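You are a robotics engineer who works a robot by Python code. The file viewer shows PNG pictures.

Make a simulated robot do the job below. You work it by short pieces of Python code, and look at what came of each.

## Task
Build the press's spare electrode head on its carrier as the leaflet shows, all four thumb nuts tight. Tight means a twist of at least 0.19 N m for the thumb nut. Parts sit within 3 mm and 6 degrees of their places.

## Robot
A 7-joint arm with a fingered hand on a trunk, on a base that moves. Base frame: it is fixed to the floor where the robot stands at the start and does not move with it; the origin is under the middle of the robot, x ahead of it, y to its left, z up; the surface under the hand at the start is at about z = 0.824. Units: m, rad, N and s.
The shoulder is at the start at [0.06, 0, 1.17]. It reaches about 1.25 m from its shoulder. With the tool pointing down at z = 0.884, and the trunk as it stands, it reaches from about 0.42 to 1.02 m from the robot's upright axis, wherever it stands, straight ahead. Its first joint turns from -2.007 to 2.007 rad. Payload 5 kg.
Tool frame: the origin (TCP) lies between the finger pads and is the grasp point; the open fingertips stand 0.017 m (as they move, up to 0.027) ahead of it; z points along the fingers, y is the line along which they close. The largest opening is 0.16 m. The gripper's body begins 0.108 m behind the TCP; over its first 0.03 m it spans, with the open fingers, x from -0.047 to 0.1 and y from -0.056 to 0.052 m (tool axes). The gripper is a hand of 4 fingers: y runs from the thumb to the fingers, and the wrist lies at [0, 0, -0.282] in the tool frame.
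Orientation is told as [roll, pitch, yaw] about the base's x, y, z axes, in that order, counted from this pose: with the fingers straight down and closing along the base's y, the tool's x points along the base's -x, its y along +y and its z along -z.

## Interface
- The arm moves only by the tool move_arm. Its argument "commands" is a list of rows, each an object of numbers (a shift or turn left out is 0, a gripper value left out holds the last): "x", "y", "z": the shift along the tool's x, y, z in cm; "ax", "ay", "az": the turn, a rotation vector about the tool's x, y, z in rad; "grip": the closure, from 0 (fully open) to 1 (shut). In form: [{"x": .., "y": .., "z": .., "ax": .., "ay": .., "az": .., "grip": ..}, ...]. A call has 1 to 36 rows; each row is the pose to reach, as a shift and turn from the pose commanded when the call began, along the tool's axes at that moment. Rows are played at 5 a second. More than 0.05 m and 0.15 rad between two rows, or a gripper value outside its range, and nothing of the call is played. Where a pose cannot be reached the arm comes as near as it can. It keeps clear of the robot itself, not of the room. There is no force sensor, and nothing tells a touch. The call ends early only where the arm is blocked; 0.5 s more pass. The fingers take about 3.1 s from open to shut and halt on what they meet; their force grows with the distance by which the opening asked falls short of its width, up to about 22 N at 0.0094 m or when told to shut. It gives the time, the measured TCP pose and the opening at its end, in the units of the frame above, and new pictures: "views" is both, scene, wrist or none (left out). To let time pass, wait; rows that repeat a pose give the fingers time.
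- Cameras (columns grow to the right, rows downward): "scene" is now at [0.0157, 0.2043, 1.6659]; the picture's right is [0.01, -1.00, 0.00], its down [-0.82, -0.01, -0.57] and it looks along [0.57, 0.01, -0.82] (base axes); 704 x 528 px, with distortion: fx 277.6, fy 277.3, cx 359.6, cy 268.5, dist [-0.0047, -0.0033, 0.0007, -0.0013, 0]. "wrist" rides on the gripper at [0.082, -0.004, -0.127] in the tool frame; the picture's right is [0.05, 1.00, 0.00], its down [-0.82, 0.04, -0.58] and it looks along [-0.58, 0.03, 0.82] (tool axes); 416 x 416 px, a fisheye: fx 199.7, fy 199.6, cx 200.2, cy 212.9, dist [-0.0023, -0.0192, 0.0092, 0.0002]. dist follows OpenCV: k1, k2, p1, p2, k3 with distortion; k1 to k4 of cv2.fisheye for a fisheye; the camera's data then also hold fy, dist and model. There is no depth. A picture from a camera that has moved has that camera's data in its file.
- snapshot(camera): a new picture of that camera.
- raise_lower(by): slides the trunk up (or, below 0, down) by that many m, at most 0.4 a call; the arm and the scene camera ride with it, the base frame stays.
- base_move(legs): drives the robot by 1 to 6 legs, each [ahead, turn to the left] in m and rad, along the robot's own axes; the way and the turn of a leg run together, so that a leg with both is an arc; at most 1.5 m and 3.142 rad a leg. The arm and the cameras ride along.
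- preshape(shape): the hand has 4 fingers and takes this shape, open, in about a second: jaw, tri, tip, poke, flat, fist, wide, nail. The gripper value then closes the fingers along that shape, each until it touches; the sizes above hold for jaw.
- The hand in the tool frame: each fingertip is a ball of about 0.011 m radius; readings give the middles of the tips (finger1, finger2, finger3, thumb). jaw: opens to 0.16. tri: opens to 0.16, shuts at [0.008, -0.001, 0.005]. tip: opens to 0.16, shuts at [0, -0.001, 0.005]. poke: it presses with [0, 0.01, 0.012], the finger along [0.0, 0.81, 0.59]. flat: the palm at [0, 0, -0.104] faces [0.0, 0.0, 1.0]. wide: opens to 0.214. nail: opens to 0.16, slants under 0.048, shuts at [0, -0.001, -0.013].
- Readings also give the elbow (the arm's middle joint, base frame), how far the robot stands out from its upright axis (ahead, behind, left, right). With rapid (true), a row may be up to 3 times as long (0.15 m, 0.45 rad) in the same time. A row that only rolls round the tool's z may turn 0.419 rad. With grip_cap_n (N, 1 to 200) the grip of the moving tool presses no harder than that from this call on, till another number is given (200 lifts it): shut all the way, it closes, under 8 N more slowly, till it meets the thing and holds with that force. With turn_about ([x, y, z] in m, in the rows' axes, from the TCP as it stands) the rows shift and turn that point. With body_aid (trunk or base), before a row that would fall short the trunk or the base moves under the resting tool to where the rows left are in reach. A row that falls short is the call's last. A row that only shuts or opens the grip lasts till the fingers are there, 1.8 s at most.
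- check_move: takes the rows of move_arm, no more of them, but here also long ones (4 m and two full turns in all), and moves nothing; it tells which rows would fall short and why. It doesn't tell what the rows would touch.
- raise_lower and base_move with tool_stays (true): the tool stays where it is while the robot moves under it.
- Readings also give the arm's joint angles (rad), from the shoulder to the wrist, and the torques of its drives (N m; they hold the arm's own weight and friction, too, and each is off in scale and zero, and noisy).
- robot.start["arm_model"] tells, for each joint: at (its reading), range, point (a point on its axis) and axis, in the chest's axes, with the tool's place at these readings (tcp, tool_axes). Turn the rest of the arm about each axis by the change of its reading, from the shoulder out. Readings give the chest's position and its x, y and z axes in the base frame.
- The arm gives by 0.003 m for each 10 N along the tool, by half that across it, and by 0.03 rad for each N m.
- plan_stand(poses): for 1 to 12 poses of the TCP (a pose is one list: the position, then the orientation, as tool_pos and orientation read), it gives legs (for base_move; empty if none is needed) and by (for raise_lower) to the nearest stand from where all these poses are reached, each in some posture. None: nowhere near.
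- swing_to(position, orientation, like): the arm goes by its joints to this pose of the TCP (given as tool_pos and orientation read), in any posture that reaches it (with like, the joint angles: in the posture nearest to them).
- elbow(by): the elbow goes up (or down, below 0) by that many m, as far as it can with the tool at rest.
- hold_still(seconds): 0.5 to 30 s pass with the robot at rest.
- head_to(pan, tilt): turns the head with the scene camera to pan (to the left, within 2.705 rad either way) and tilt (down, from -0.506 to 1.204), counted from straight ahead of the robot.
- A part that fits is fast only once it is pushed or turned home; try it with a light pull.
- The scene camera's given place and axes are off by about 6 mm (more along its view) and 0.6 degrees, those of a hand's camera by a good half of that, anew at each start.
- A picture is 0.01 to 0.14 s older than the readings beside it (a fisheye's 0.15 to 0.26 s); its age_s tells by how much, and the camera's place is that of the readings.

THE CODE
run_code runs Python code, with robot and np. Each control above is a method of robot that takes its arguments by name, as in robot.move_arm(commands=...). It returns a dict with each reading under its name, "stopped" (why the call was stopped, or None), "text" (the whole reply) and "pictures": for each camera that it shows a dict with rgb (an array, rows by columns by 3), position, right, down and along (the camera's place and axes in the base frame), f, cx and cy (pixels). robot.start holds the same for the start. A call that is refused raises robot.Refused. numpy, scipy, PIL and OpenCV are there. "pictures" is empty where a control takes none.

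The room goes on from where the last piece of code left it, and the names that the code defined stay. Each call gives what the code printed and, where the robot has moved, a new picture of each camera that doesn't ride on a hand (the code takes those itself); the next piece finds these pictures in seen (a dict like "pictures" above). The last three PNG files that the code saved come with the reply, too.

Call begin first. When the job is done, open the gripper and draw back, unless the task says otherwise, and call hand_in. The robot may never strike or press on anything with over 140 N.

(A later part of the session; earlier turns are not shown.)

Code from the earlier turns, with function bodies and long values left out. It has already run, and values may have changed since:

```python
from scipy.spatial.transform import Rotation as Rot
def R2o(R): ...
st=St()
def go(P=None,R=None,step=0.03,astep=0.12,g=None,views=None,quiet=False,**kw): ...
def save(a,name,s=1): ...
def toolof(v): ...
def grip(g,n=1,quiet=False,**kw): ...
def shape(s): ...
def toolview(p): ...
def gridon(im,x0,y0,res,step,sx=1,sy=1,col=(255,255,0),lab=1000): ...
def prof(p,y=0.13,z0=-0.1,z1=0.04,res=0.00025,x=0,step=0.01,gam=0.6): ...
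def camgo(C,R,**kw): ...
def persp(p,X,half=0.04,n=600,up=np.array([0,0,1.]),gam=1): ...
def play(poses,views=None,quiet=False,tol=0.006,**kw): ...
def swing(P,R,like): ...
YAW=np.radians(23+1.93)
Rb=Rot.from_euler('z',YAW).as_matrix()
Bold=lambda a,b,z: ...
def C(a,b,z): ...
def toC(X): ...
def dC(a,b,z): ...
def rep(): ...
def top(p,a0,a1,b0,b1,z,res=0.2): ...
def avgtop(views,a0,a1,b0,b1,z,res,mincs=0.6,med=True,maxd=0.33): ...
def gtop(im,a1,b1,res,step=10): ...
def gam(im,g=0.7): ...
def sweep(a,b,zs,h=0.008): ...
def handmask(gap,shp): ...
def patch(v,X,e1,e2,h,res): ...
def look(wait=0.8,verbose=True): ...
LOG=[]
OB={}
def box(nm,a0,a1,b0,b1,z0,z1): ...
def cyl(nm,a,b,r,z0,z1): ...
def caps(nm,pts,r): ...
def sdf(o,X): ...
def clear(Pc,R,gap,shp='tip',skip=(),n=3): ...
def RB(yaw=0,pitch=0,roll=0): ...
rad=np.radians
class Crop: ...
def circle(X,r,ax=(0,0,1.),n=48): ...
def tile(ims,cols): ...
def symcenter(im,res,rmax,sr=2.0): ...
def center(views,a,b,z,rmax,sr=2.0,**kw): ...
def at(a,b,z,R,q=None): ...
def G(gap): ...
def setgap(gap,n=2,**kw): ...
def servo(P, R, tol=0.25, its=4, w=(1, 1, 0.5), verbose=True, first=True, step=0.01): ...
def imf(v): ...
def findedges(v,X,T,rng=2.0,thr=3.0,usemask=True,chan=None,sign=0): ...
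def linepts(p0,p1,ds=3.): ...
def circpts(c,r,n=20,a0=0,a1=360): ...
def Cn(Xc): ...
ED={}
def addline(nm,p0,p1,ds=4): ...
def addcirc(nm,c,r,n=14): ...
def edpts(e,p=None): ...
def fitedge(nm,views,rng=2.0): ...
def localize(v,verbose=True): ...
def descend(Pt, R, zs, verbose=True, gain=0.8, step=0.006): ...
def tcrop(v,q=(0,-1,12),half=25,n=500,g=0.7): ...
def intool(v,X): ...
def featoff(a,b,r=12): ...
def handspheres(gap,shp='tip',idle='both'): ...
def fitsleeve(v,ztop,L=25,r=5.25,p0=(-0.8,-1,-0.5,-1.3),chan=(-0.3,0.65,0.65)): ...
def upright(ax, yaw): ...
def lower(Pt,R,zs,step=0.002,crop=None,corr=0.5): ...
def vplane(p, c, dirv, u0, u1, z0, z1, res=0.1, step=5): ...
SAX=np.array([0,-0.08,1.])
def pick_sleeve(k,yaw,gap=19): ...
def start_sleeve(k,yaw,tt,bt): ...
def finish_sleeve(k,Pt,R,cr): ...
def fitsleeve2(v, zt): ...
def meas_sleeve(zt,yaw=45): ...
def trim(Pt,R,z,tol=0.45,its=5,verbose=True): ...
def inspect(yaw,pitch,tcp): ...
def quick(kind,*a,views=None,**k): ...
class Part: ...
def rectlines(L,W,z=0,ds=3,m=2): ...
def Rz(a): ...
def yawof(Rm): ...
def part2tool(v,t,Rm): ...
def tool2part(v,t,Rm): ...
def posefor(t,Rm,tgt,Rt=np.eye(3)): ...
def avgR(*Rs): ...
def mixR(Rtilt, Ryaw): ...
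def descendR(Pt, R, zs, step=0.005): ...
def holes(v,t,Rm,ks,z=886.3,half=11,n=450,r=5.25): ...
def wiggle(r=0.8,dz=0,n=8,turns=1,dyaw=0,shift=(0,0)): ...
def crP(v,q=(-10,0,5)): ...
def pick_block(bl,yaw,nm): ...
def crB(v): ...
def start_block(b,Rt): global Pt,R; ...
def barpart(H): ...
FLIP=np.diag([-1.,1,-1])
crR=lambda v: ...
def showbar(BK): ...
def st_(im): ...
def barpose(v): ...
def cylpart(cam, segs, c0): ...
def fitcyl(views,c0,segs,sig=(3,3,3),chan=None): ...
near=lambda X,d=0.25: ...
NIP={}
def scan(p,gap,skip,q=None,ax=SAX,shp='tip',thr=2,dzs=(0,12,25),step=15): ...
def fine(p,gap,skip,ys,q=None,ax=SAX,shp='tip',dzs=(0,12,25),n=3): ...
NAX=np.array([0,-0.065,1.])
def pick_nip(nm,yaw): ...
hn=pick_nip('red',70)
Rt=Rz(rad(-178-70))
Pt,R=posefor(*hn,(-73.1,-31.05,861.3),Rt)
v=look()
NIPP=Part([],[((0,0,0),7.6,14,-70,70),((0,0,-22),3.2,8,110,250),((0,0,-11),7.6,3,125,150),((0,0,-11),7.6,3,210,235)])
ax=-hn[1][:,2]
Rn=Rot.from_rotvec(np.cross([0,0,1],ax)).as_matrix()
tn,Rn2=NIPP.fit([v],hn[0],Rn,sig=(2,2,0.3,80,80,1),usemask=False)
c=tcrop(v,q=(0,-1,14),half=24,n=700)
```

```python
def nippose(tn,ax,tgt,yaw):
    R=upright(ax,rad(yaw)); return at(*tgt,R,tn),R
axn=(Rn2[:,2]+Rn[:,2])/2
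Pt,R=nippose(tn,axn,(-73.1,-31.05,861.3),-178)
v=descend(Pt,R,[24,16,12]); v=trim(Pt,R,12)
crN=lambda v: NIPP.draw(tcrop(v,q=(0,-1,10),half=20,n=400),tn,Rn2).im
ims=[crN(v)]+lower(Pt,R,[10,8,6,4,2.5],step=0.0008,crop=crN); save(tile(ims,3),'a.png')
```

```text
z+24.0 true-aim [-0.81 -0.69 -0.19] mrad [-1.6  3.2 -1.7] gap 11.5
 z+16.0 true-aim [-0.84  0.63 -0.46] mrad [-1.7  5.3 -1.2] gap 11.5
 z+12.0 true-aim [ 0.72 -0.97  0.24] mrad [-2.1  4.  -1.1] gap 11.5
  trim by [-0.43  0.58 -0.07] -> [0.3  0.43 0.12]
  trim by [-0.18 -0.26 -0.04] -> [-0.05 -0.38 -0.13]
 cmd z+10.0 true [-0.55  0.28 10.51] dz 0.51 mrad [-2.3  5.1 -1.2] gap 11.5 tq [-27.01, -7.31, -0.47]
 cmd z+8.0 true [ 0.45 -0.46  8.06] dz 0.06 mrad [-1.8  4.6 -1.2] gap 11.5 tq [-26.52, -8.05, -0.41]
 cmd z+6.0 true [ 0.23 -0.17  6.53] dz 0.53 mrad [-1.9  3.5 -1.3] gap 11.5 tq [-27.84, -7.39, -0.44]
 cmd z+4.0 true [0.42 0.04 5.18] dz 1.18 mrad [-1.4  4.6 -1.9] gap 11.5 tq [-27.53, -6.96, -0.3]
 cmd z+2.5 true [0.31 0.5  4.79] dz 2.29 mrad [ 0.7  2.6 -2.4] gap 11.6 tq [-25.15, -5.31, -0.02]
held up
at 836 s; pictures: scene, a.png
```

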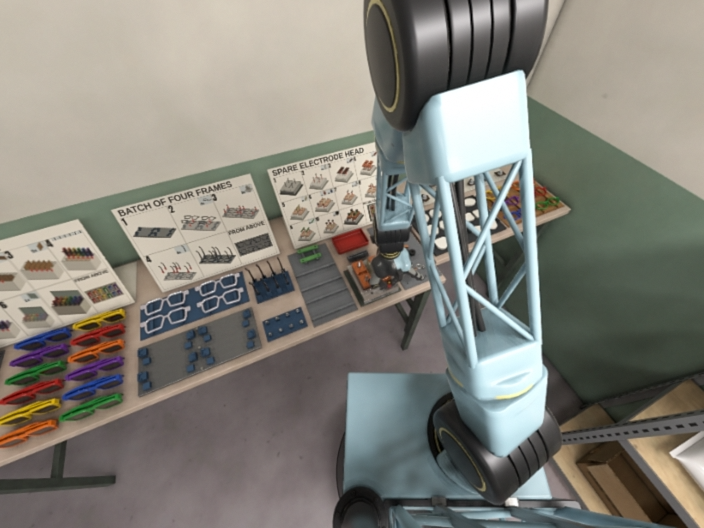

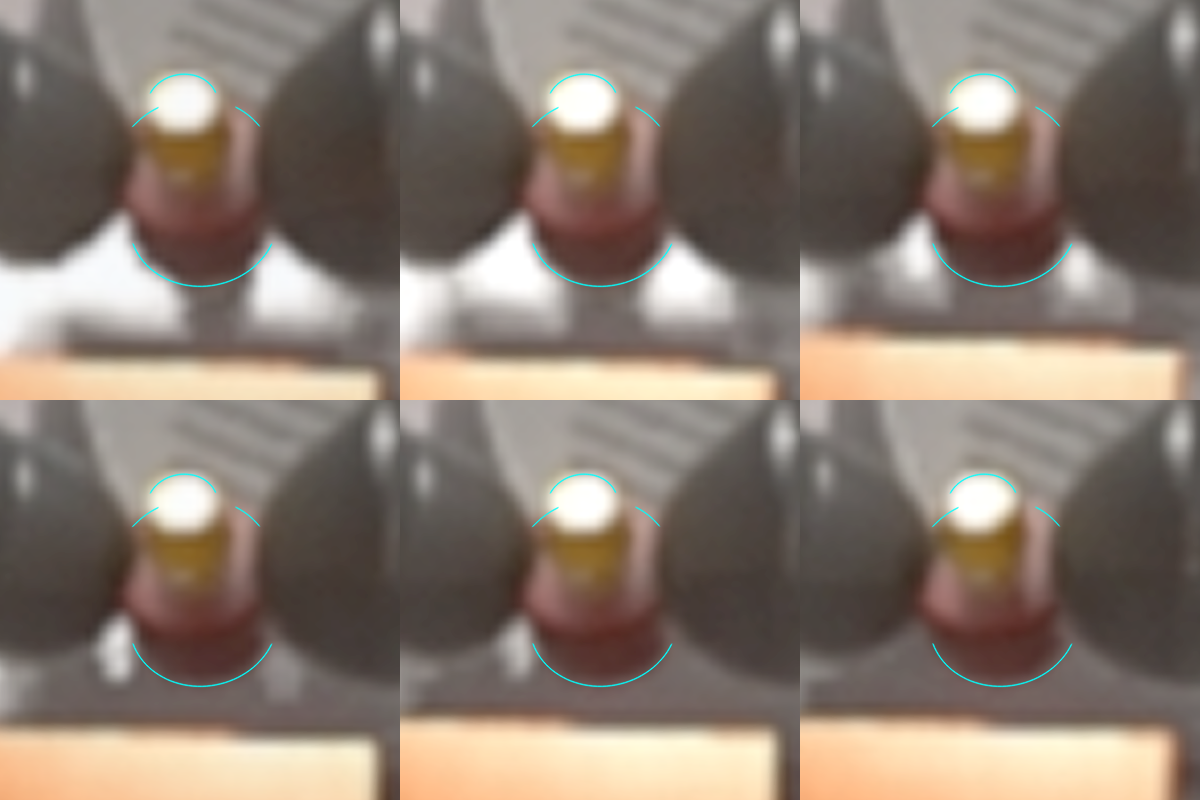

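```python
v=wiggle(r=1.0,n=8); ims=[crN(v)]; print(v['tips'])
P0=st.P.copy()
for d in ((2,0),(-2,0),(0,2),(0,-2),(0,0)):
    go(P0+dC(*d,0),step=0.001,quiet=True); v=look(0.6,verbose=False); print(d,np.round((v['Pt']-Pt)@Rb*1000,2),st.r['joint torques']); ims.append(crN(v))
save(tile(ims,3),'a.png')
```

```text
wiggle: cmd z+2.5 true [0.45 0.11 4.49] dz 1.99 gap 12.8 tq [-26.04, -7.22, -0.69]
[[ 0.0307  0.0994  0.003 ]
 [-0.0003  0.0163  0.0068]
 [-0.0299  0.1049 -0.0003]
 [-0.0004 -0.0174  0.0031]]
(2, 0) [1.17 0.4  4.41] [0.34, -25.88, -0.67, -7.67, 0.21, -0.96, -0.7]
(-2, 0) [-1.32 -0.07  4.44] [0.69, -25.26, -1.93, -5.81, 0.07, 0.02, -0.69]
(0, 2) [-0.54  1.2   4.62] [-0.47, -25.43, 1.21, -7.61, 0.38, -0.54, -0.66]
(0, -2) [-0.38 -0.82  5.02] [2.24, -24.81, -3.38, -7.18, -0.1, -0.9, -0.66]
(0, 0) [-0.17 -0.33  5.06] [0.04, -24.49, -1.43, -6.84, 0.08, -0.59, -0.55]
at 846 s; pictures: scene, a.png
```

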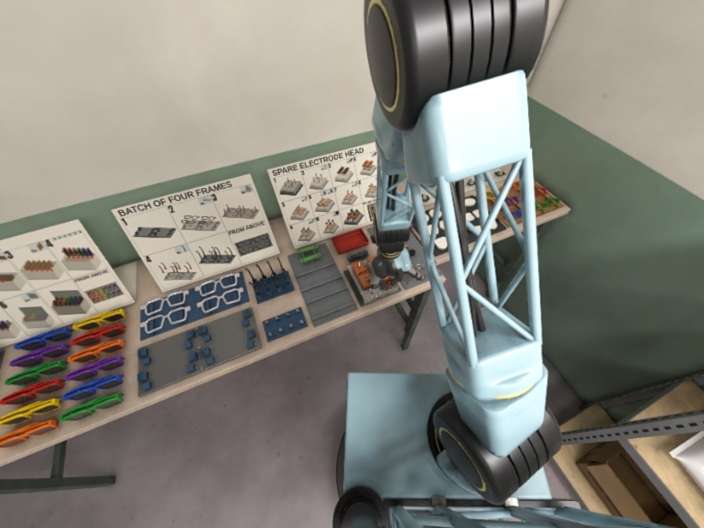

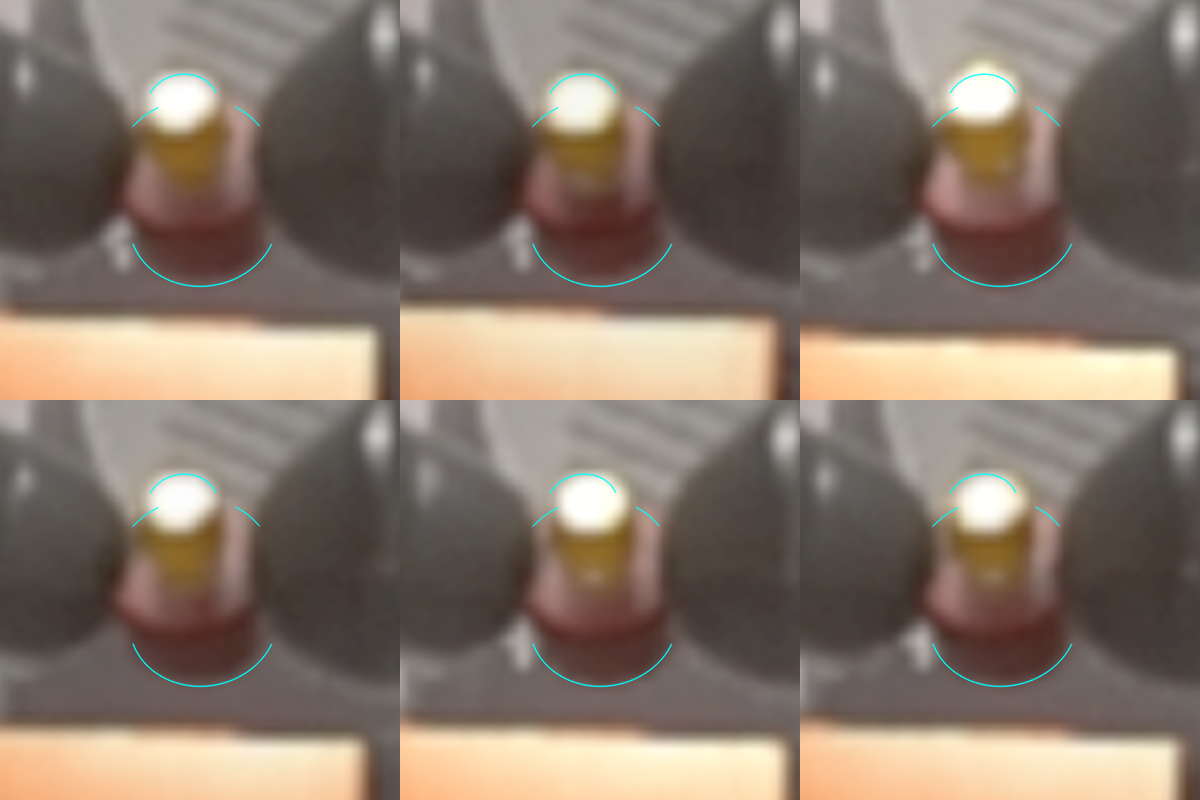

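```python
play([(st.P,st.R,1.0)]*2,grip_cap_n=200,quiet=True)
ims=[]
for z in (1.5,0,-1.5):
    ims+=lower(Pt,R,[z],step=0.0005,crop=crN,corr=0); print(st.r['joint torques'])
save(tile(ims,3),'a.png')
```

```text
cmd z+1.5 true [-0.2   0.49  4.59] dz 3.09 mrad [ 1.1  5.4 -1.5] gap 12.2 tq [-24.68, -5.92, -0.6]
held up
[1.21, -24.68, -2.02, -5.92, 0.06, -0.6, -0.63]
 cmd z+0.0 true [-0.27  0.66  4.24] dz 4.24 mrad [ 3.2  4.5 -1.1] gap 12.7 tq [-22.88, -6.24, -0.73]
held up
[1.32, -22.88, -1.73, -6.24, 0.03, -0.73, -0.62]
 cmd z-1.5 true [-0.2   0.5   4.22] dz 5.72 mrad [ 6.5  4.8 -1.7] gap 12.8 tq [-20.78, -5.45, -0.74]
held up
[2.07, -20.78, -2.58, -5.45, 0.02, -0.74, -0.65]
at 850 s; pictures: scene, a.png
```

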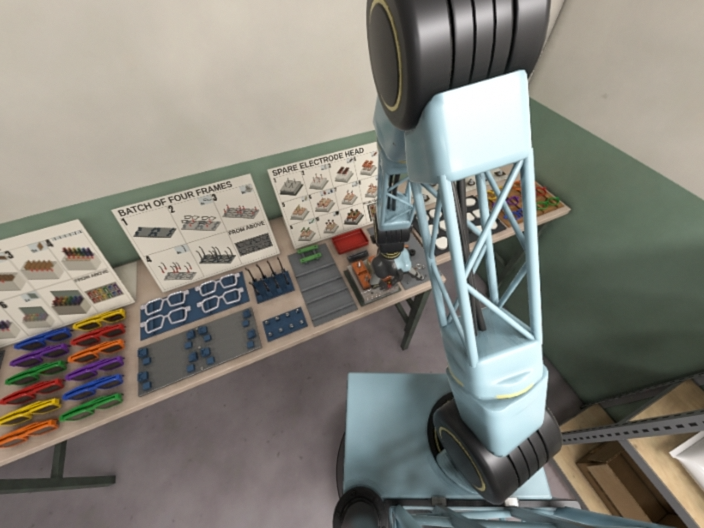

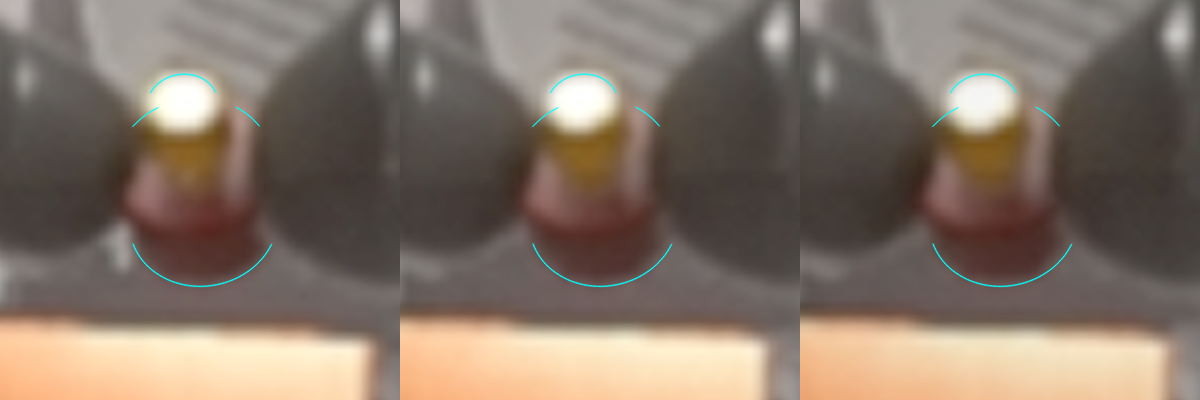

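```python
P=st.P.copy(); P[2]=Pt[2]+0.005; go(P,step=0.002)
setgap(23,3); v=look(); ims=[crN(v)]
go(st.P+[0,0,0.04],step=0.008); v=look()
go(C(-50,-31,960),RB(rad(-90))); NV=[v,look()]
go(C(-20,-31,960),RB(rad(-20))); NV.append(inspect(0,-0.5,(-5,-25,945)))
def nipshow(NV,a,b,zs=(861.3,)):
    ims=[]
    for w in NV:
        c=Crop(w,C(a,b,872),22,500,up=(0,0,1))
        for z0 in zs:
            c.circ(C(a,b,z0),7.6).circ(C(a,b,z0+22),3.2)
        ims.append(c.im)
    return tile(ims,len(ims))
save(nipshow(NV,-73.1,-31.05),'a.png')
print(fitcyl(NV[1:],(-73.1,-31.05,863),[(7.6,0,11,1,1)],sig=(0.3,0.3,4),chan=(1,-.5,-.5)))
```

```text
t 851.5 C [-74.2 -28.7 880.7] yaw -3.107 err mm [ 0.6 -0.1  0.3] mrad [-0.  6. -1.] gap 0.0126
gap 0.0239 [[0.0297, 0.121, -0.0119], [0.0003, 0.0208, 0.0068], [-0.0299, 0.1219, -0.0113], [0.0, -0.0235, 0.0034]]
loc n=3/237 TCP [-73.39 -31.24 881.26] sd [0.09 0.07 0.1 ] -cmd [ 1.41 -2.65  0.87] rot-cmd [-0.8  4.7 -1.5]
t 855.5 C [-73.8 -29.1 921. ] yaw -3.107 err mm [ 1.  -0.5  0.6] mrad [-0.  4. -1.] gap 0.0244
loc n=3/272 TCP [-73.42 -30.69 921.04] sd [0.12 0.09 0.12] -cmd [ 1.38 -2.1   0.65] rot-cmd [-2.3  4.1 -1.3]
t 859.3 C [-50.4 -32.2 961.3] yaw -1.571 err mm [-0.4 -1.2  1.3] mrad [-3.  5. -0.] gap 0.0244
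loc n=11/262 TCP [-48.15 -31.98 960.93] sd [0.11 0.11 0.17] -cmd [ 1.85 -0.98  0.93] rot-cmd [-0.3  3.9 -4.2]
t 862.6 C [-20.6 -32.7 959.1] yaw -0.347 err mm [-0.6 -1.7 -0.9] mrad [-1.  4.  2.] gap 0.0244
t 864.3 C [ -5.1 -26.4 944.1] yaw 0.002 err mm [-0.1 -1.4 -0.9] mrad [2. 3. 3.] gap 0.0244
loc n=32/313 TCP [ -3.9  -26.62 944.48] sd [0.08 0.07 0.1 ] -cmd [ 1.1  -1.62 -0.52] rot-cmd [0.6 1.2 1.1]
[-73.4209 -31.4907 862.8658]
at 865 s; pictures: scene, a.png
```

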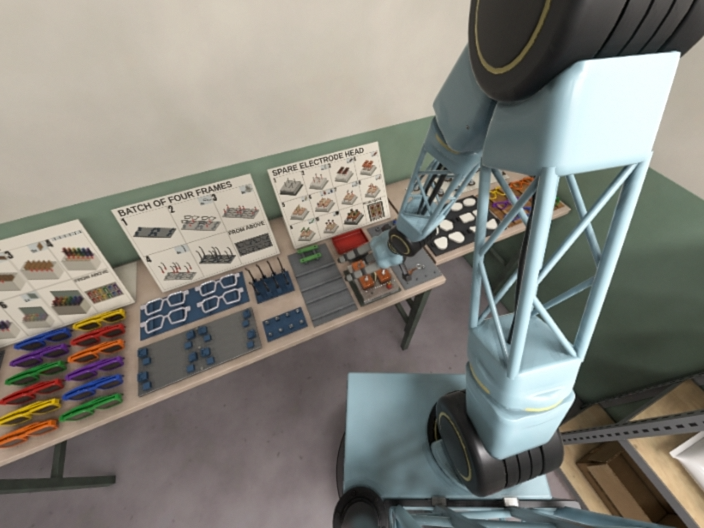

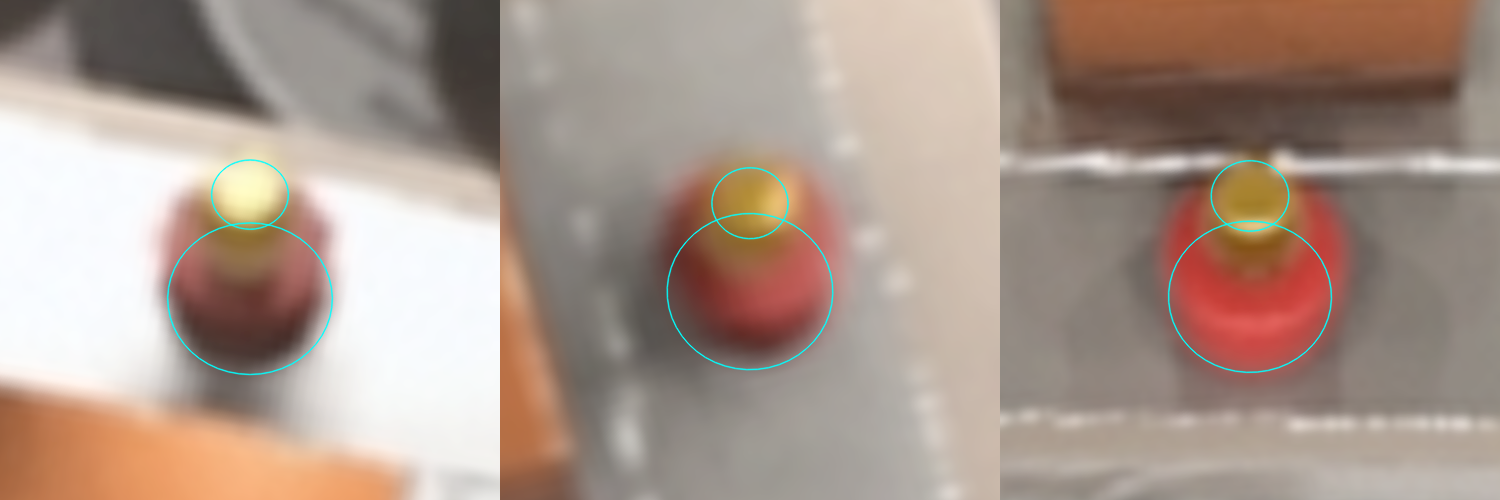

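```python
ED['hR']['on']=False; featoff(-72,-32); cyl('red',-73.1,-31,7.7,861,872.5); cyl('redt',-73.1,-31,3.7,861,883.5)
go(C(60,-100,985),RB(0))
hn=pick_nip('blue',-4)
```

```text
t 867.2 C [  59.  -100.6  984.4] yaw 0.005 err mm [-1.  -0.6 -0.6] mrad [5. 3. 5.] gap 0.0244
t 868.8 C [ 200.1 -207.4  961.2] yaw -0.071 err mm [-2.1 -0.6 -0.9] mrad [ 1.  1. -1.] gap 0.0244
[0.304, 0.89, 0.616, 1.419, -0.482, 1.009, -1.541]
t 870.0 C [ 201.1 -207.4  886. ] yaw -0.070 err mm [-1.1 -0.6 -1.1] mrad [-0. -2. -0.] gap 0.0244
loc n=11/83 TCP [ 201.3  -206.94  886.2 ] sd [0.11 0.08 0.17] -cmd [-0.89 -0.16 -0.87] rot-cmd [-1.5 -0.1 -2.5]
 z+14.0 true-aim [ 0.69 -0.06  0.09] mrad [-1.7 -2.6 -3.4] gap 24.4
 z+4.0 true-aim [-0.26 -0.49  0.51] mrad [-3.  -3.  -2.6] gap 24.4
 z+0.0 true-aim [-0.08 -0.46  0.17] mrad [-2.9 -2.6 -3.1] gap 24.4
  trim by [ 0.05  0.28 -0.05] -> [-0.31  0.91 -0.26]
  trim by [ 0.18 -0.55  0.08] -> [-0.46  0.11 -0.06]
  trim by [ 0.27 -0.07  0.02] -> [ 0.45 -0.45  0.83]
t 880.6 C [ 202.8 -206.3  852.4] yaw -0.071 err mm [-0.3  0.1  0.5] mrad [-2. -2. -1.] gap 0.0129
loc n=7/65 TCP [ 202.67 -207.09  852.58] sd [0.08 0.09 0.22] -cmd [-0.48 -0.69  0.64] rot-cmd [-3.  -1.9 -3.1]
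[[ 0.0303  0.0992  0.0033]
 [ 0.0001  0.015   0.0057]
 [-0.0297  0.0991  0.0023]
 [-0.0001 -0.0176  0.0039]]
[ 0.5299 -1.5013 14.4408]
t 883.0 C [ 202.8 -206.9  868.1] yaw -0.070 err mm [-0.4 -0.5  0.2] mrad [-2. -1. -0.] gap 0.0129
loc n=8/69 TCP [ 202.07 -207.25  866.85] sd [0.09 0.09 0.25] -cmd [-1.09 -0.84 -1.1 ] rot-cmd [-0.9 -1.  -3.1]
at 884 s; pictures: scene, a.png
```

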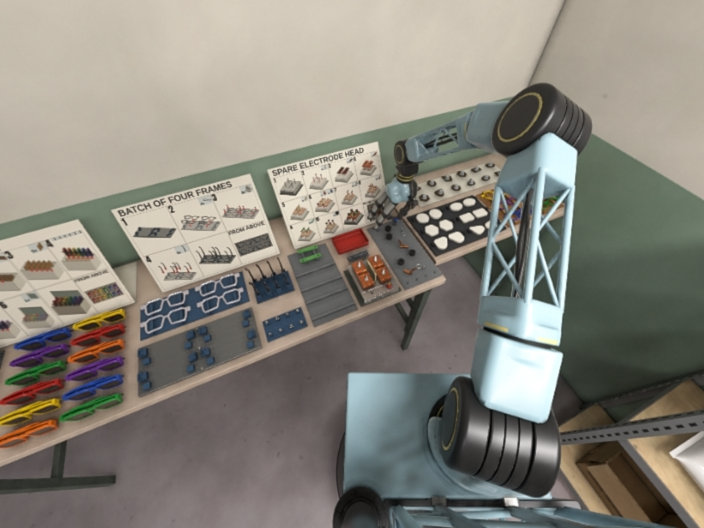

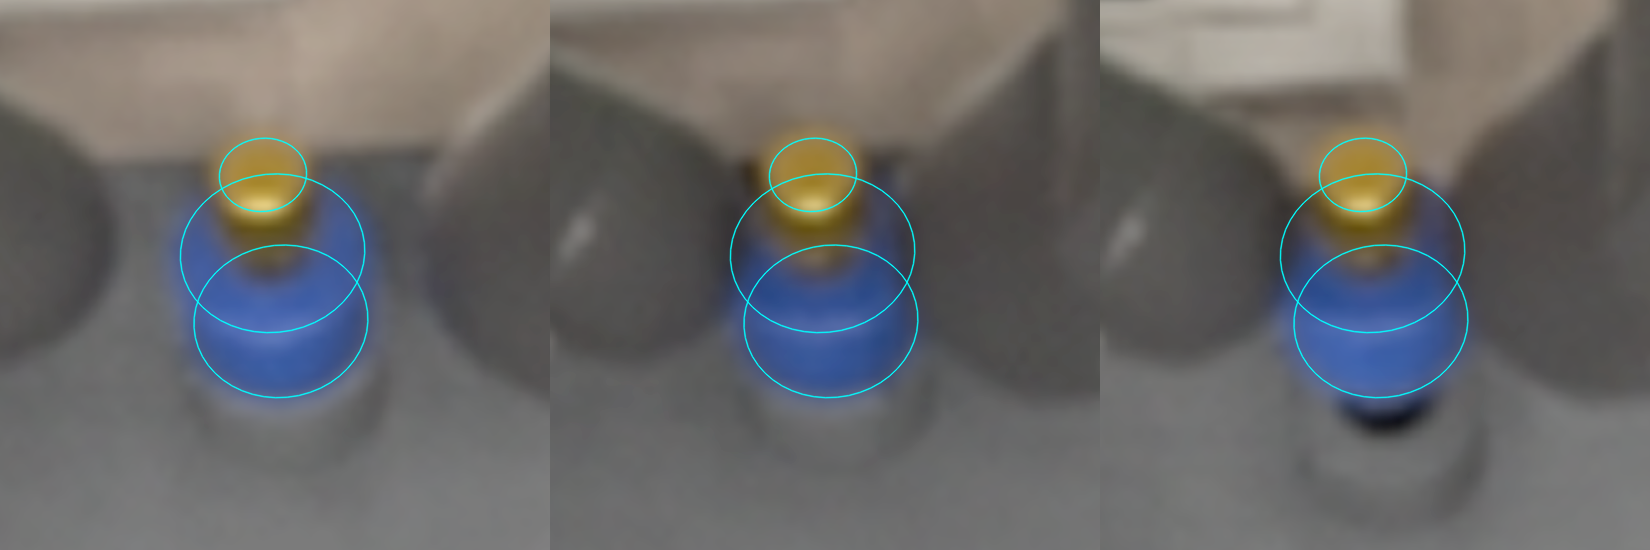

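```python
OB.pop('blue');OB.pop('bluet')
go(np.r_[st.P[:2],0.97],step=0.02); go(C(-73,31,970),upright(NAX,0))
ax=-hn[1][:,2]; Rn=Rot.from_rotvec(np.cross([0,0,1],ax)).as_matrix()
Pt,R=nippose(hn[0],ax,(-73.25,30.85,861.3),0)
go(Pt+[0,0,0.04],R,step=0.02); v=look()
tn,Rn2=NIPP.fit([v],hn[0],Rn,sig=(2,2,0.3,80,80,1),usemask=False)
c=tcrop(v,q=(0,-1,14),half=24,n=400); NIPP.draw(c,tn,Rn2); c.circ(intool(v,C(-73.25,30.85,861.3))/1000,4.3,(255,255,0))
Pt,R=nippose((tn+hn[0])/2,(Rn2[:,2]+Rn[:,2])/2,(-73.25,30.85,861.3),0)
v=descend(Pt,R,[24,16,11]); v=trim(Pt,R,11)
ims=[c.im,crN(v)]+lower(Pt,R,[9,7,5.5,4],step=0.0008,crop=crN); save(tile(ims,3),'a.png')
```

```text
t 885.4 C [ 202.1 -207.2  970.7] yaw -0.069 err mm [-1.1 -0.8  0.7] mrad [-0. -3.  1.] gap 0.0129
t 888.6 C [-71.2  29.9 971.4] yaw -0.003 err mm [ 1.8 -1.1  1.4] mrad [ 1. -1. -3.] gap 0.0124
t 889.6 C [-73.5  32.3 916.2] yaw -0.002 err mm [-0.8  0.8  0.4] mrad [ 2. -1. -2.] gap 0.0124
loc n=1/230 TCP [-72.13  31.55 916.65] sd [0.11 0.14 0.21] -cmd [0.62 0.1  0.85] rot-cmd [ 2.6 -1.4 -0.8]
fit t [-0.03 -0.98 14.42] d [-0.6  0.5 -0.   1.  12.4  0. ] sd [ 0.2  0.2  0.3 15.  14.6  1. ] n 26 res 0.17
 z+24.0 true-aim [ 0.55 -1.02 -0.76] mrad [-0.5 -3.4 -1. ] gap 12.4
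 z+16.0 true-aim [ 0.37 -0.29  0.24] mrad [-1.4 -2.6 -1.2] gap 12.4
 z+11.0 true-aim [-0.44 -0.06  0.01] mrad [ 0.  -3.8 -0.6] gap 12.4
 cmd z+9.0 true [-0.09  0.   10.12] dz 1.12 mrad [-0.1 -3.6 -0.9] gap 12.5 tq [-24.99, -6.69, -0.38]
 cmd z+7.0 true [1.16 0.14 9.19] dz 2.19 mrad [-0.5 -4.7 -0.9] gap 12.9 tq [-23.04, -5.91, -0.22]
held up
at 898 s; pictures: scene, a.png
```

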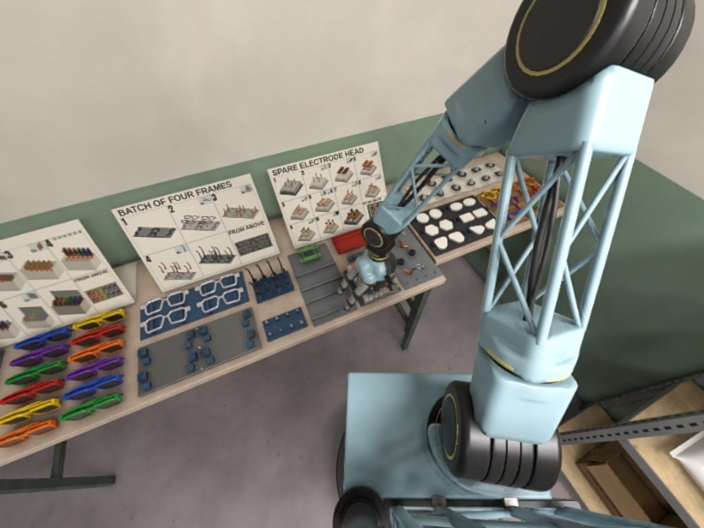

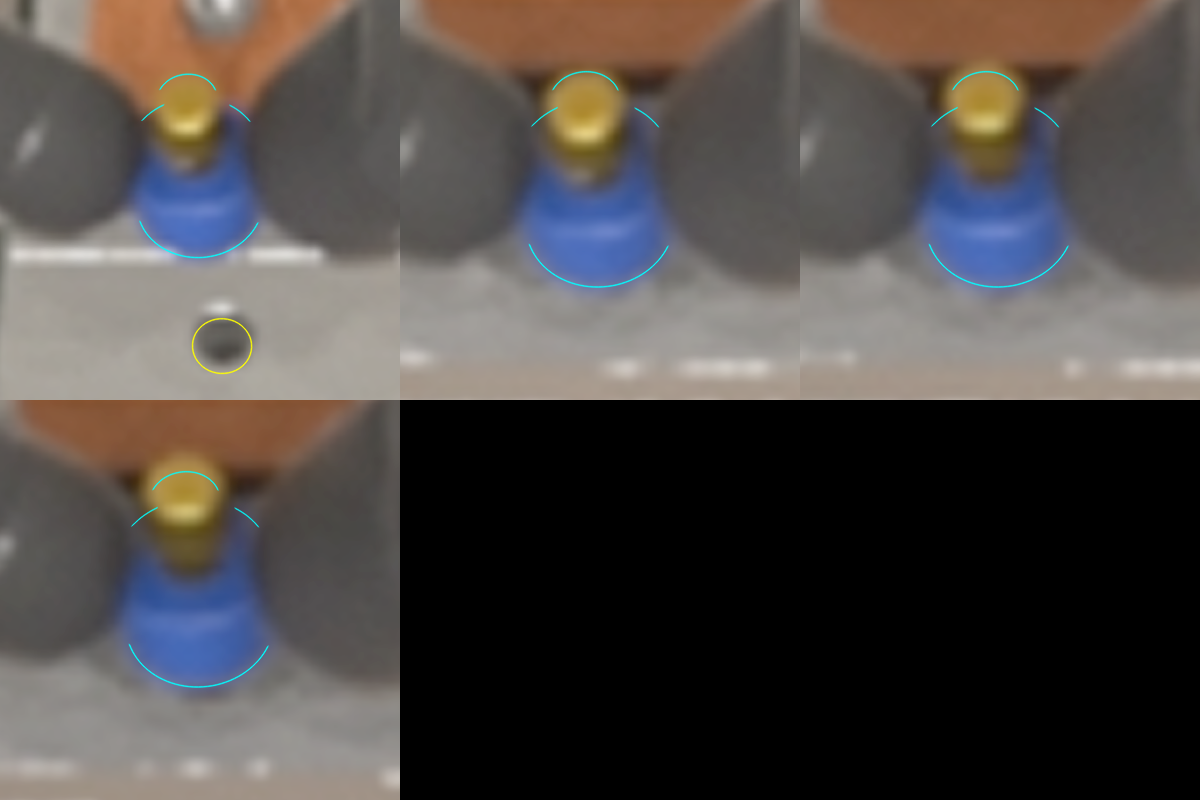

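```python
import inspect as _insp
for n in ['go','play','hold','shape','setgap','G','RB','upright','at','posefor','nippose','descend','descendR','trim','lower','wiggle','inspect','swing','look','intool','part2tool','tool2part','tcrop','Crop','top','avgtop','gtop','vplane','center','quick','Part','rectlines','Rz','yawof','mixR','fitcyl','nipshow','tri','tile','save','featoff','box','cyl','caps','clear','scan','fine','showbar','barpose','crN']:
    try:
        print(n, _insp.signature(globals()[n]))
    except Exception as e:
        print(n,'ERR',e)
print(Pt, toC(Pt), toC(st.P))
print(tn, Rn2)
print(list(OB.keys()))
print(list(ED.keys()))
v=look()
print(v.keys())
print(toC(v['Pt']), v['gap'])
c=crN(v)
print(type(c))
```

```text
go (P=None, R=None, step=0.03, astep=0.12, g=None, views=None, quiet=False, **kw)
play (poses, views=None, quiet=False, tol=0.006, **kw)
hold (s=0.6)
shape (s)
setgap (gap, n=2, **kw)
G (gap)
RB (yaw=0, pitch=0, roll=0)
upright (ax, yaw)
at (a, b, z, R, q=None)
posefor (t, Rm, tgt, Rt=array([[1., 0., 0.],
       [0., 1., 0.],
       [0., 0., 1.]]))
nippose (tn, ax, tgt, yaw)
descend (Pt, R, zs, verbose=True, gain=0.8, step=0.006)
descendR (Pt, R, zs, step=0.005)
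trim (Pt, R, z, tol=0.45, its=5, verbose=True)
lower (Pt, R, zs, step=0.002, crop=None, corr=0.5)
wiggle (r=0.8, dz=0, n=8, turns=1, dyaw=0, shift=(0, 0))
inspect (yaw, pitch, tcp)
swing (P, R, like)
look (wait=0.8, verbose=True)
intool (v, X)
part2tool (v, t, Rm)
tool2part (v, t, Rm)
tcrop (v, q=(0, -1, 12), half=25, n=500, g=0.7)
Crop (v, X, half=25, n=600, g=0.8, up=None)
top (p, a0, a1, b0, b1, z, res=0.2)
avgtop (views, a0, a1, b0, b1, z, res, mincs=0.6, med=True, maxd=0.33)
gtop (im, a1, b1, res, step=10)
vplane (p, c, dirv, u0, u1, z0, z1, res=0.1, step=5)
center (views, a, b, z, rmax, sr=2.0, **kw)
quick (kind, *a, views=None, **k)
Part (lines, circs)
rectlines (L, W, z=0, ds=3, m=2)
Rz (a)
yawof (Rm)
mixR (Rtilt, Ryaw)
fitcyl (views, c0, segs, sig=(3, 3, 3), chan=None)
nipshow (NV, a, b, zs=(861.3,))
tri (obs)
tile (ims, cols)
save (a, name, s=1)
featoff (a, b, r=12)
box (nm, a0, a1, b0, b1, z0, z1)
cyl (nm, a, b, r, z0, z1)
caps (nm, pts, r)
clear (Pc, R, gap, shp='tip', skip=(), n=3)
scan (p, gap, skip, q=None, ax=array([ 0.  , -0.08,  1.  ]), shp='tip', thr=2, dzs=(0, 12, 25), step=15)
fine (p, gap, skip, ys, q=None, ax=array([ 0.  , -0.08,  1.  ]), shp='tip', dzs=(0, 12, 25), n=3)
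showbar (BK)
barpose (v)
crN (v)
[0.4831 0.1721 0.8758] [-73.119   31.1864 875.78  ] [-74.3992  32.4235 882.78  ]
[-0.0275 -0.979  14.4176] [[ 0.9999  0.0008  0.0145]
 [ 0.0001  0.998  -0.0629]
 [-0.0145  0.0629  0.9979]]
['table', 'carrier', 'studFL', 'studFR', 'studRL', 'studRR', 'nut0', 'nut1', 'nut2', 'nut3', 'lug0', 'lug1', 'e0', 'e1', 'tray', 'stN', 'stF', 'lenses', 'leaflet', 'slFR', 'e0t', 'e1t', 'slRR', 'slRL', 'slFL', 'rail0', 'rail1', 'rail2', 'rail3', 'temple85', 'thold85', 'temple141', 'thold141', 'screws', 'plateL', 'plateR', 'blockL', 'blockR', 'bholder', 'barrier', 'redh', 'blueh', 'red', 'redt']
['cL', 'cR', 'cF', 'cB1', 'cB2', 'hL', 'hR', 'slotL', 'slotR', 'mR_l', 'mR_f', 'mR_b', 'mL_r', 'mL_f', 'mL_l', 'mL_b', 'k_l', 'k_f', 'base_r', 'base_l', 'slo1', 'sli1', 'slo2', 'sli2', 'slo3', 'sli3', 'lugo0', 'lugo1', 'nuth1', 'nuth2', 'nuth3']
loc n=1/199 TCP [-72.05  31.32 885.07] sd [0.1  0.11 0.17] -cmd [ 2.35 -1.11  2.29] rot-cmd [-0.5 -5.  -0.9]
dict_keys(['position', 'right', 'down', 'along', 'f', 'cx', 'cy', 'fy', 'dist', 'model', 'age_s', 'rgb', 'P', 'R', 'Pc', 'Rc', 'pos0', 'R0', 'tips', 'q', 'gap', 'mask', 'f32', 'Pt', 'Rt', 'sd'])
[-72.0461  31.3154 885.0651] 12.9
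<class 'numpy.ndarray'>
at 899 s; pictures: scene
```

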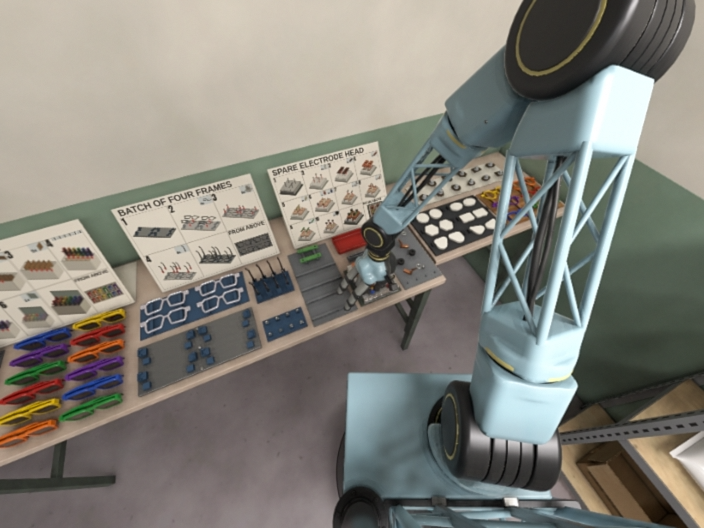

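```python
c0=crN(v)
go(Pt+np.array([0,0,0.013]),R,step=0.002)
v2=look()
print(toC(v2['Pt'])-toC(Pt), v2['gap'])
c1=crN(v2)
save(tile([c0,c1],2),'a.png')
save(v2['rgb'],'b.png',2)
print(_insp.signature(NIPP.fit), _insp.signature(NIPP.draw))
import dis
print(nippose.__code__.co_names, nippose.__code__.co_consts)
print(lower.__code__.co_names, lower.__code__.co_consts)
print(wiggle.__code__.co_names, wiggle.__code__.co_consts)
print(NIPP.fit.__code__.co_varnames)
print(NIPP.__dict__.keys())
```

```text
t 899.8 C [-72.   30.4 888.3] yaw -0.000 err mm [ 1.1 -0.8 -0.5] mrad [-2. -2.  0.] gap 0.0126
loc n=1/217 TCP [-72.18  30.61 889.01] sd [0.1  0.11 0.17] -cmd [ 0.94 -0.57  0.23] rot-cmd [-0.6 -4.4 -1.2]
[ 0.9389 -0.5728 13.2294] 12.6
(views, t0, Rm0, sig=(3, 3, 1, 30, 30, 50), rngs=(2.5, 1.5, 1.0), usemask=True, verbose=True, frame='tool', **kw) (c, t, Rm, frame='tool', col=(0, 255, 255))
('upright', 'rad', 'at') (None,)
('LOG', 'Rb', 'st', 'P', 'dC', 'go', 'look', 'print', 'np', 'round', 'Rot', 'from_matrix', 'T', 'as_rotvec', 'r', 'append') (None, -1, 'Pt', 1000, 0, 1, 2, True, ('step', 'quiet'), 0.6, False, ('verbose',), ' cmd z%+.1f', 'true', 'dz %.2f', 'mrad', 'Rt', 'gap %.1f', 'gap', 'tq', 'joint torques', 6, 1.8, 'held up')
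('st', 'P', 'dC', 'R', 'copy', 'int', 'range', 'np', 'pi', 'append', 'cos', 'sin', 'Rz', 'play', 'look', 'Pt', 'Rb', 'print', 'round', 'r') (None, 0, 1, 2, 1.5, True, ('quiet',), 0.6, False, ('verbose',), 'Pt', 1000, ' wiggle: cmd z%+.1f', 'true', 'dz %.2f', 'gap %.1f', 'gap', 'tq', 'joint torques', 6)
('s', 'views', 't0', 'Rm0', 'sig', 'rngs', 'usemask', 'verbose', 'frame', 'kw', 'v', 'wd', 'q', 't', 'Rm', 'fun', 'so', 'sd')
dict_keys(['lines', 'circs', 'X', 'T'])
at 901 s; pictures: scene, a.png, b.png
```

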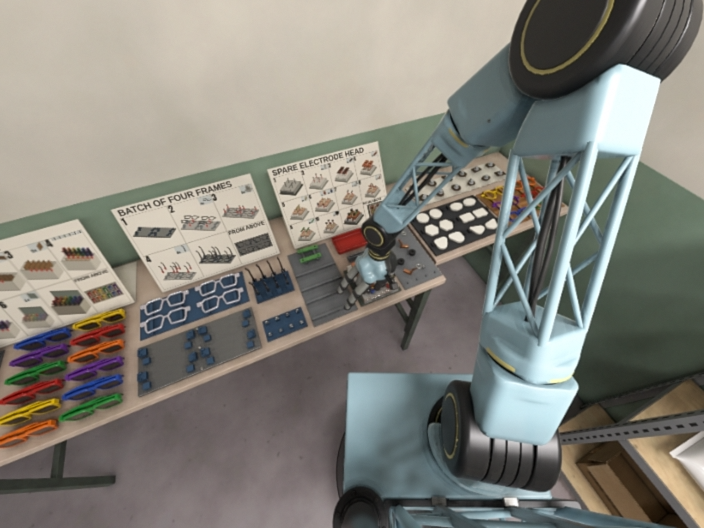

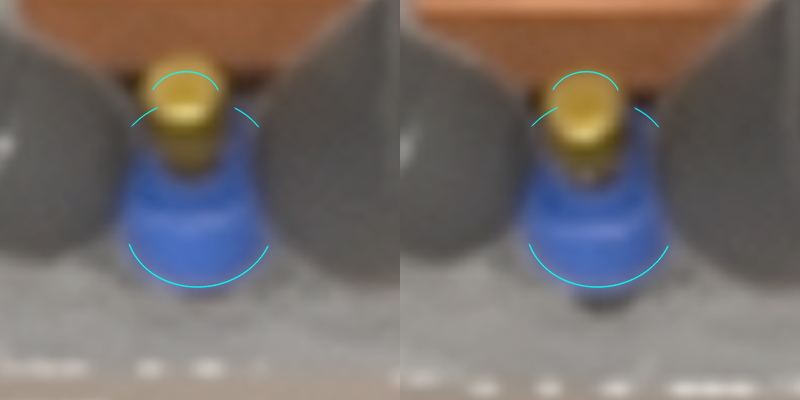

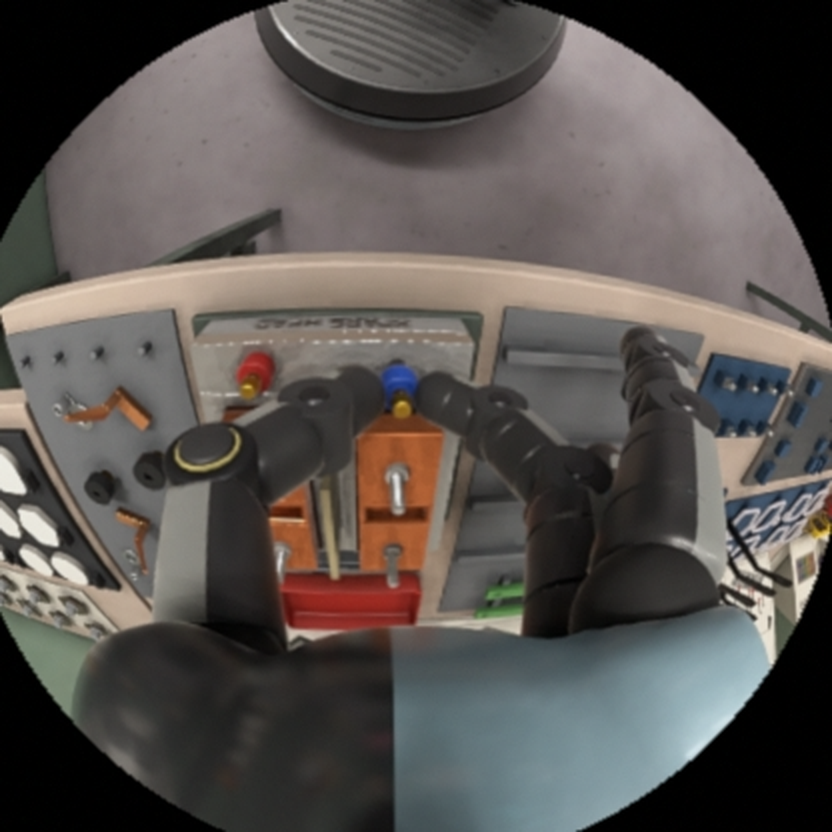

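```python
res=NIPP.fit([v2],tn,Rn2,sig=(2,2,1,60,30,1))
print(res)
tn3,Rn3=res[0],res[1]
tC,RC=tool2part(v2,tn3,Rn3)
print('collar bottom C',tC, 'axis',RC[:,2])
c=Crop(v2,C(-73.25,30.85,866),half=14,n=700,up=dC(1,0,0)*1000) if False else None
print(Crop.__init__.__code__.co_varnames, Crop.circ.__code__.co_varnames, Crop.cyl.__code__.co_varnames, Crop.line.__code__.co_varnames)
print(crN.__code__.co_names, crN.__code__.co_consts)
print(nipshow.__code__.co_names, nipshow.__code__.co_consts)
print(NIPP.circs, NIPP.lines)
print(ED['hL'] if 'hL' in ED else None)
```

```text
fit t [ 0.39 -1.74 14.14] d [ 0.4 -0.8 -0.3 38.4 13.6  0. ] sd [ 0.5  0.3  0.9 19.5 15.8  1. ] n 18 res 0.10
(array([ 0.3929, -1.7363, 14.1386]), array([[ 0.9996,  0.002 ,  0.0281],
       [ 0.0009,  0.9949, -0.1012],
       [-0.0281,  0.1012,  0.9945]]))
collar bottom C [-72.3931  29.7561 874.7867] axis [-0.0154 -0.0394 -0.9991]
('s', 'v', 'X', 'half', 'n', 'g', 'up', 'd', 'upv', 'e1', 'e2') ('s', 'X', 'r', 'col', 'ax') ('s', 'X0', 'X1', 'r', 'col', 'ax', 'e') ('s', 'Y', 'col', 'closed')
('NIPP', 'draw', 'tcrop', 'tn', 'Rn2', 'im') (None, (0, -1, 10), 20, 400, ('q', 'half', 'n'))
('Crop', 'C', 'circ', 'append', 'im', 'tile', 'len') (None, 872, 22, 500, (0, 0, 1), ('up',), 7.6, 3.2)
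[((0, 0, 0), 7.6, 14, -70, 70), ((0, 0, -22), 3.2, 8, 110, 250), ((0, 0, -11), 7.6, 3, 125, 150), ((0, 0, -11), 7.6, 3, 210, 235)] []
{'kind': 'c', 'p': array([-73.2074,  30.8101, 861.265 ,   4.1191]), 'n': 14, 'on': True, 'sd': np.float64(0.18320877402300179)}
at 901 s; pictures: none, as the robot has not moved
```

```python
def crH(v):
    c=Crop(v,C(-73.2,30.8,868),half=16,n=500,up=(0,0,1))
    c.circ(C(-73.2,30.8,861.3),4.12)
    return c.im() if callable(c.im) else c.im
stem=tC+RC[:,2]*10
off=np.array([-73.2,30.8])-stem[:2]
print('off',off)
cur=toC(v2['Pt'])
tgt=cur.copy(); tgt[:2]+=off*np.array([1,0.8]); tgt[2]=toC(Pt)[2]
Pt=C(*tgt); print('new Pt',tgt)
r=trim(Pt,R,12)
v3=LOG[-1]
save(tile([crH(v2),crH(v3)],2),'a.png')
```

```text
off [-0.6528  1.4384]
new Pt [-72.8329  31.7643 875.78  ]
  trim by [-0.39  0.69 -0.37] -> [ 0.69 -1.21  1.19]
  trim by [-0.41  0.72 -0.36] -> [-0.08 -0.82  0.  ]
  trim by [ 0.05  0.49 -0.  ] -> [0.56 0.29 0.03]
  trim by [-0.34 -0.18 -0.01] -> [0.62 0.24 0.67]
  trim by [-0.37 -0.15 -0.2 ] -> [-0.64 -0.38  0.57]
at 905 s; pictures: scene, a.png
```

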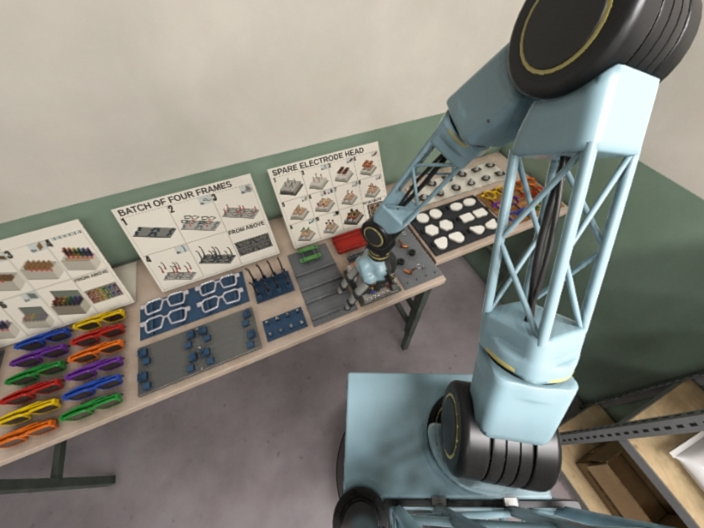

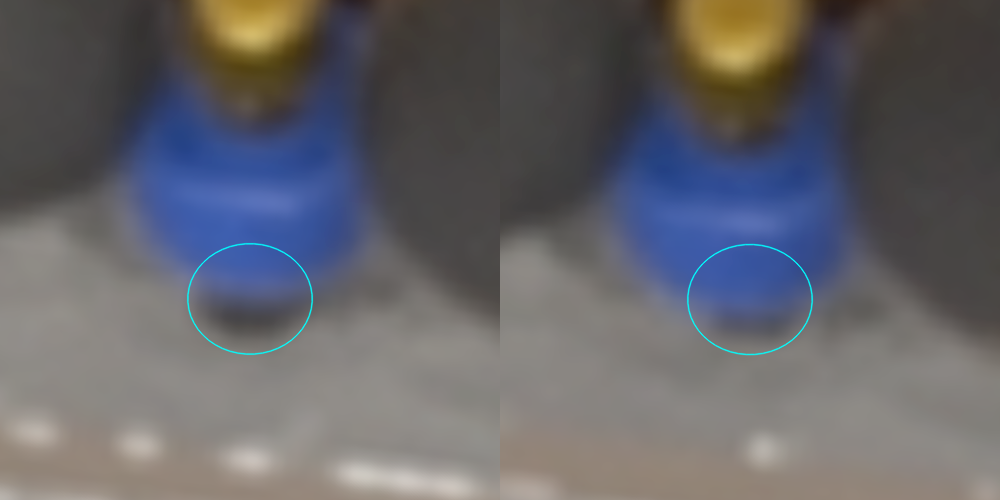

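```python
out=lower(Pt,R,[10.5,9,7.5,6],crop=crH,corr=0.3)
print(type(out))
save(tile([crH(v) for v in LOG[-4:]],2),'a.png')
```

```text
cmd z+10.5 true [-0.41 -0.23 10.33] dz -0.17 mrad [-0.2 -3.9 -0.3] gap 12.6 tq [-27.25, -7.35, -0.4]
 cmd z+9.0 true [-1.2  -0.2   8.86] dz -0.14 mrad [-2.4 -3.1  2.2] gap 12.7 tq [-25.88, -6.47, -0.28]
 cmd z+7.5 true [-0.42  0.58  7.65] dz 0.15 mrad [-4.  -2.8  1.1] gap 12.6 tq [-26.92, -7.09, -0.53]
 cmd z+6.0 true [ 0.19 -0.21  5.27] dz -0.73 mrad [ 0.6 -4.1 -0.9] gap 12.5 tq [-26.76, -6.74, -0.38]
<class 'list'>
at 910 s; pictures: scene, a.png
```

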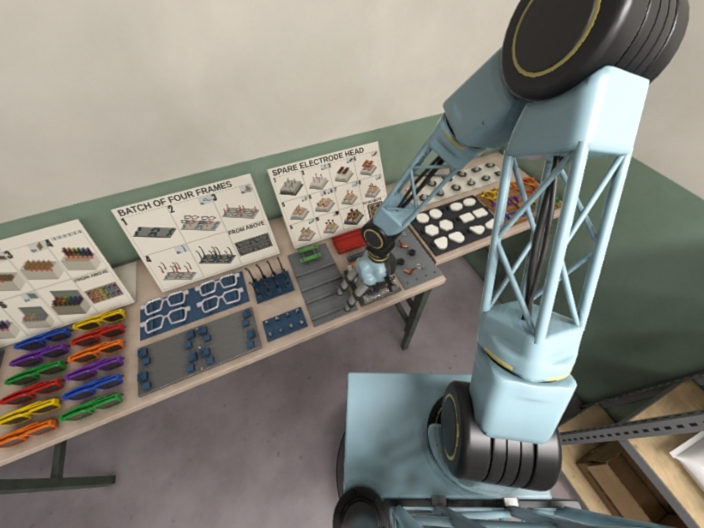

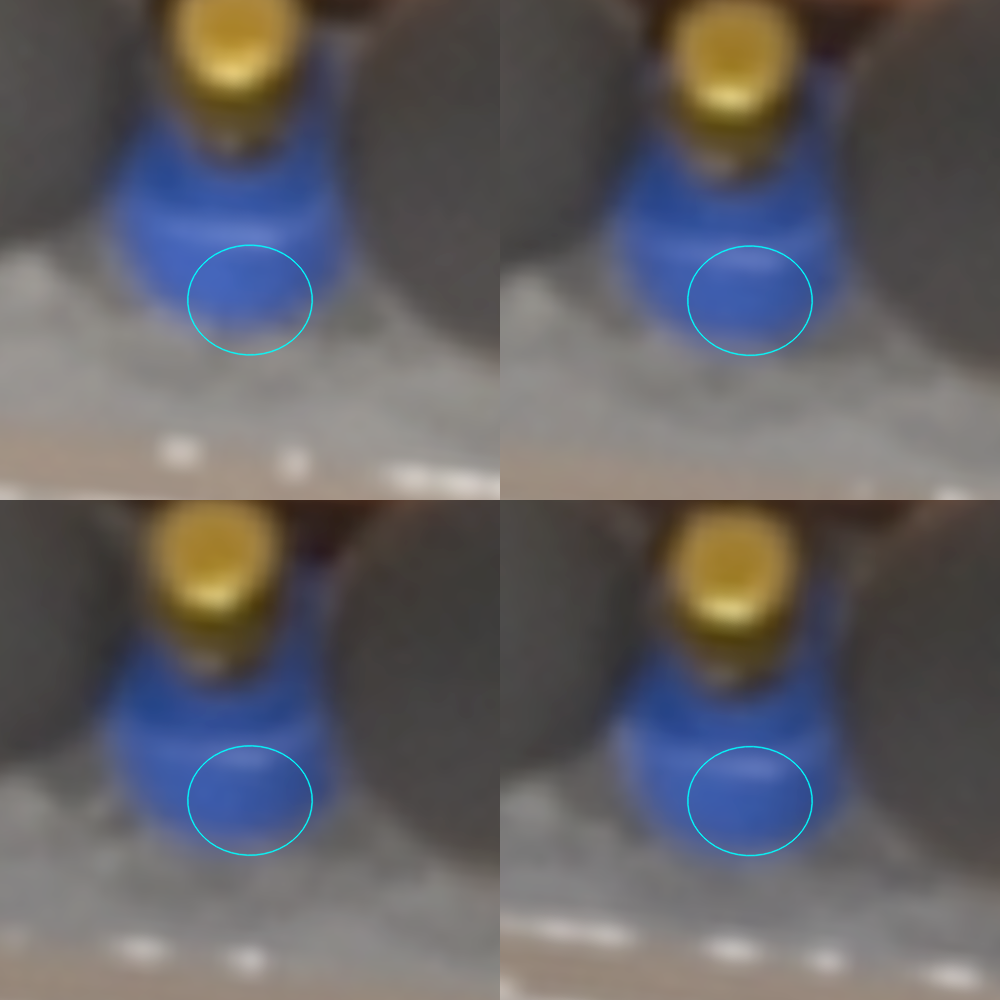

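```python
save(tile([crN(v2),crN(LOG[-3]),crN(LOG[-1])],3),'a.png')
res=NIPP.fit([LOG[-1]],tn3,Rn3,sig=(2,2,2,60,30,1))
tC,RC=tool2part(LOG[-1],res[0],res[1]); print(tC,RC[:,2])
```

```text
fit t [-0.2  -0.99 14.57] d [ -0.6   0.7   0.4 -19.7 -14.1  -0. ] sd [ 0.7  0.3  1.5 19.  19.3  1. ] n 17 res 0.06
[-72.2577  31.4839 866.4452] [-0.0017 -0.0186 -0.9998]
at 910 s; pictures: a.png
```

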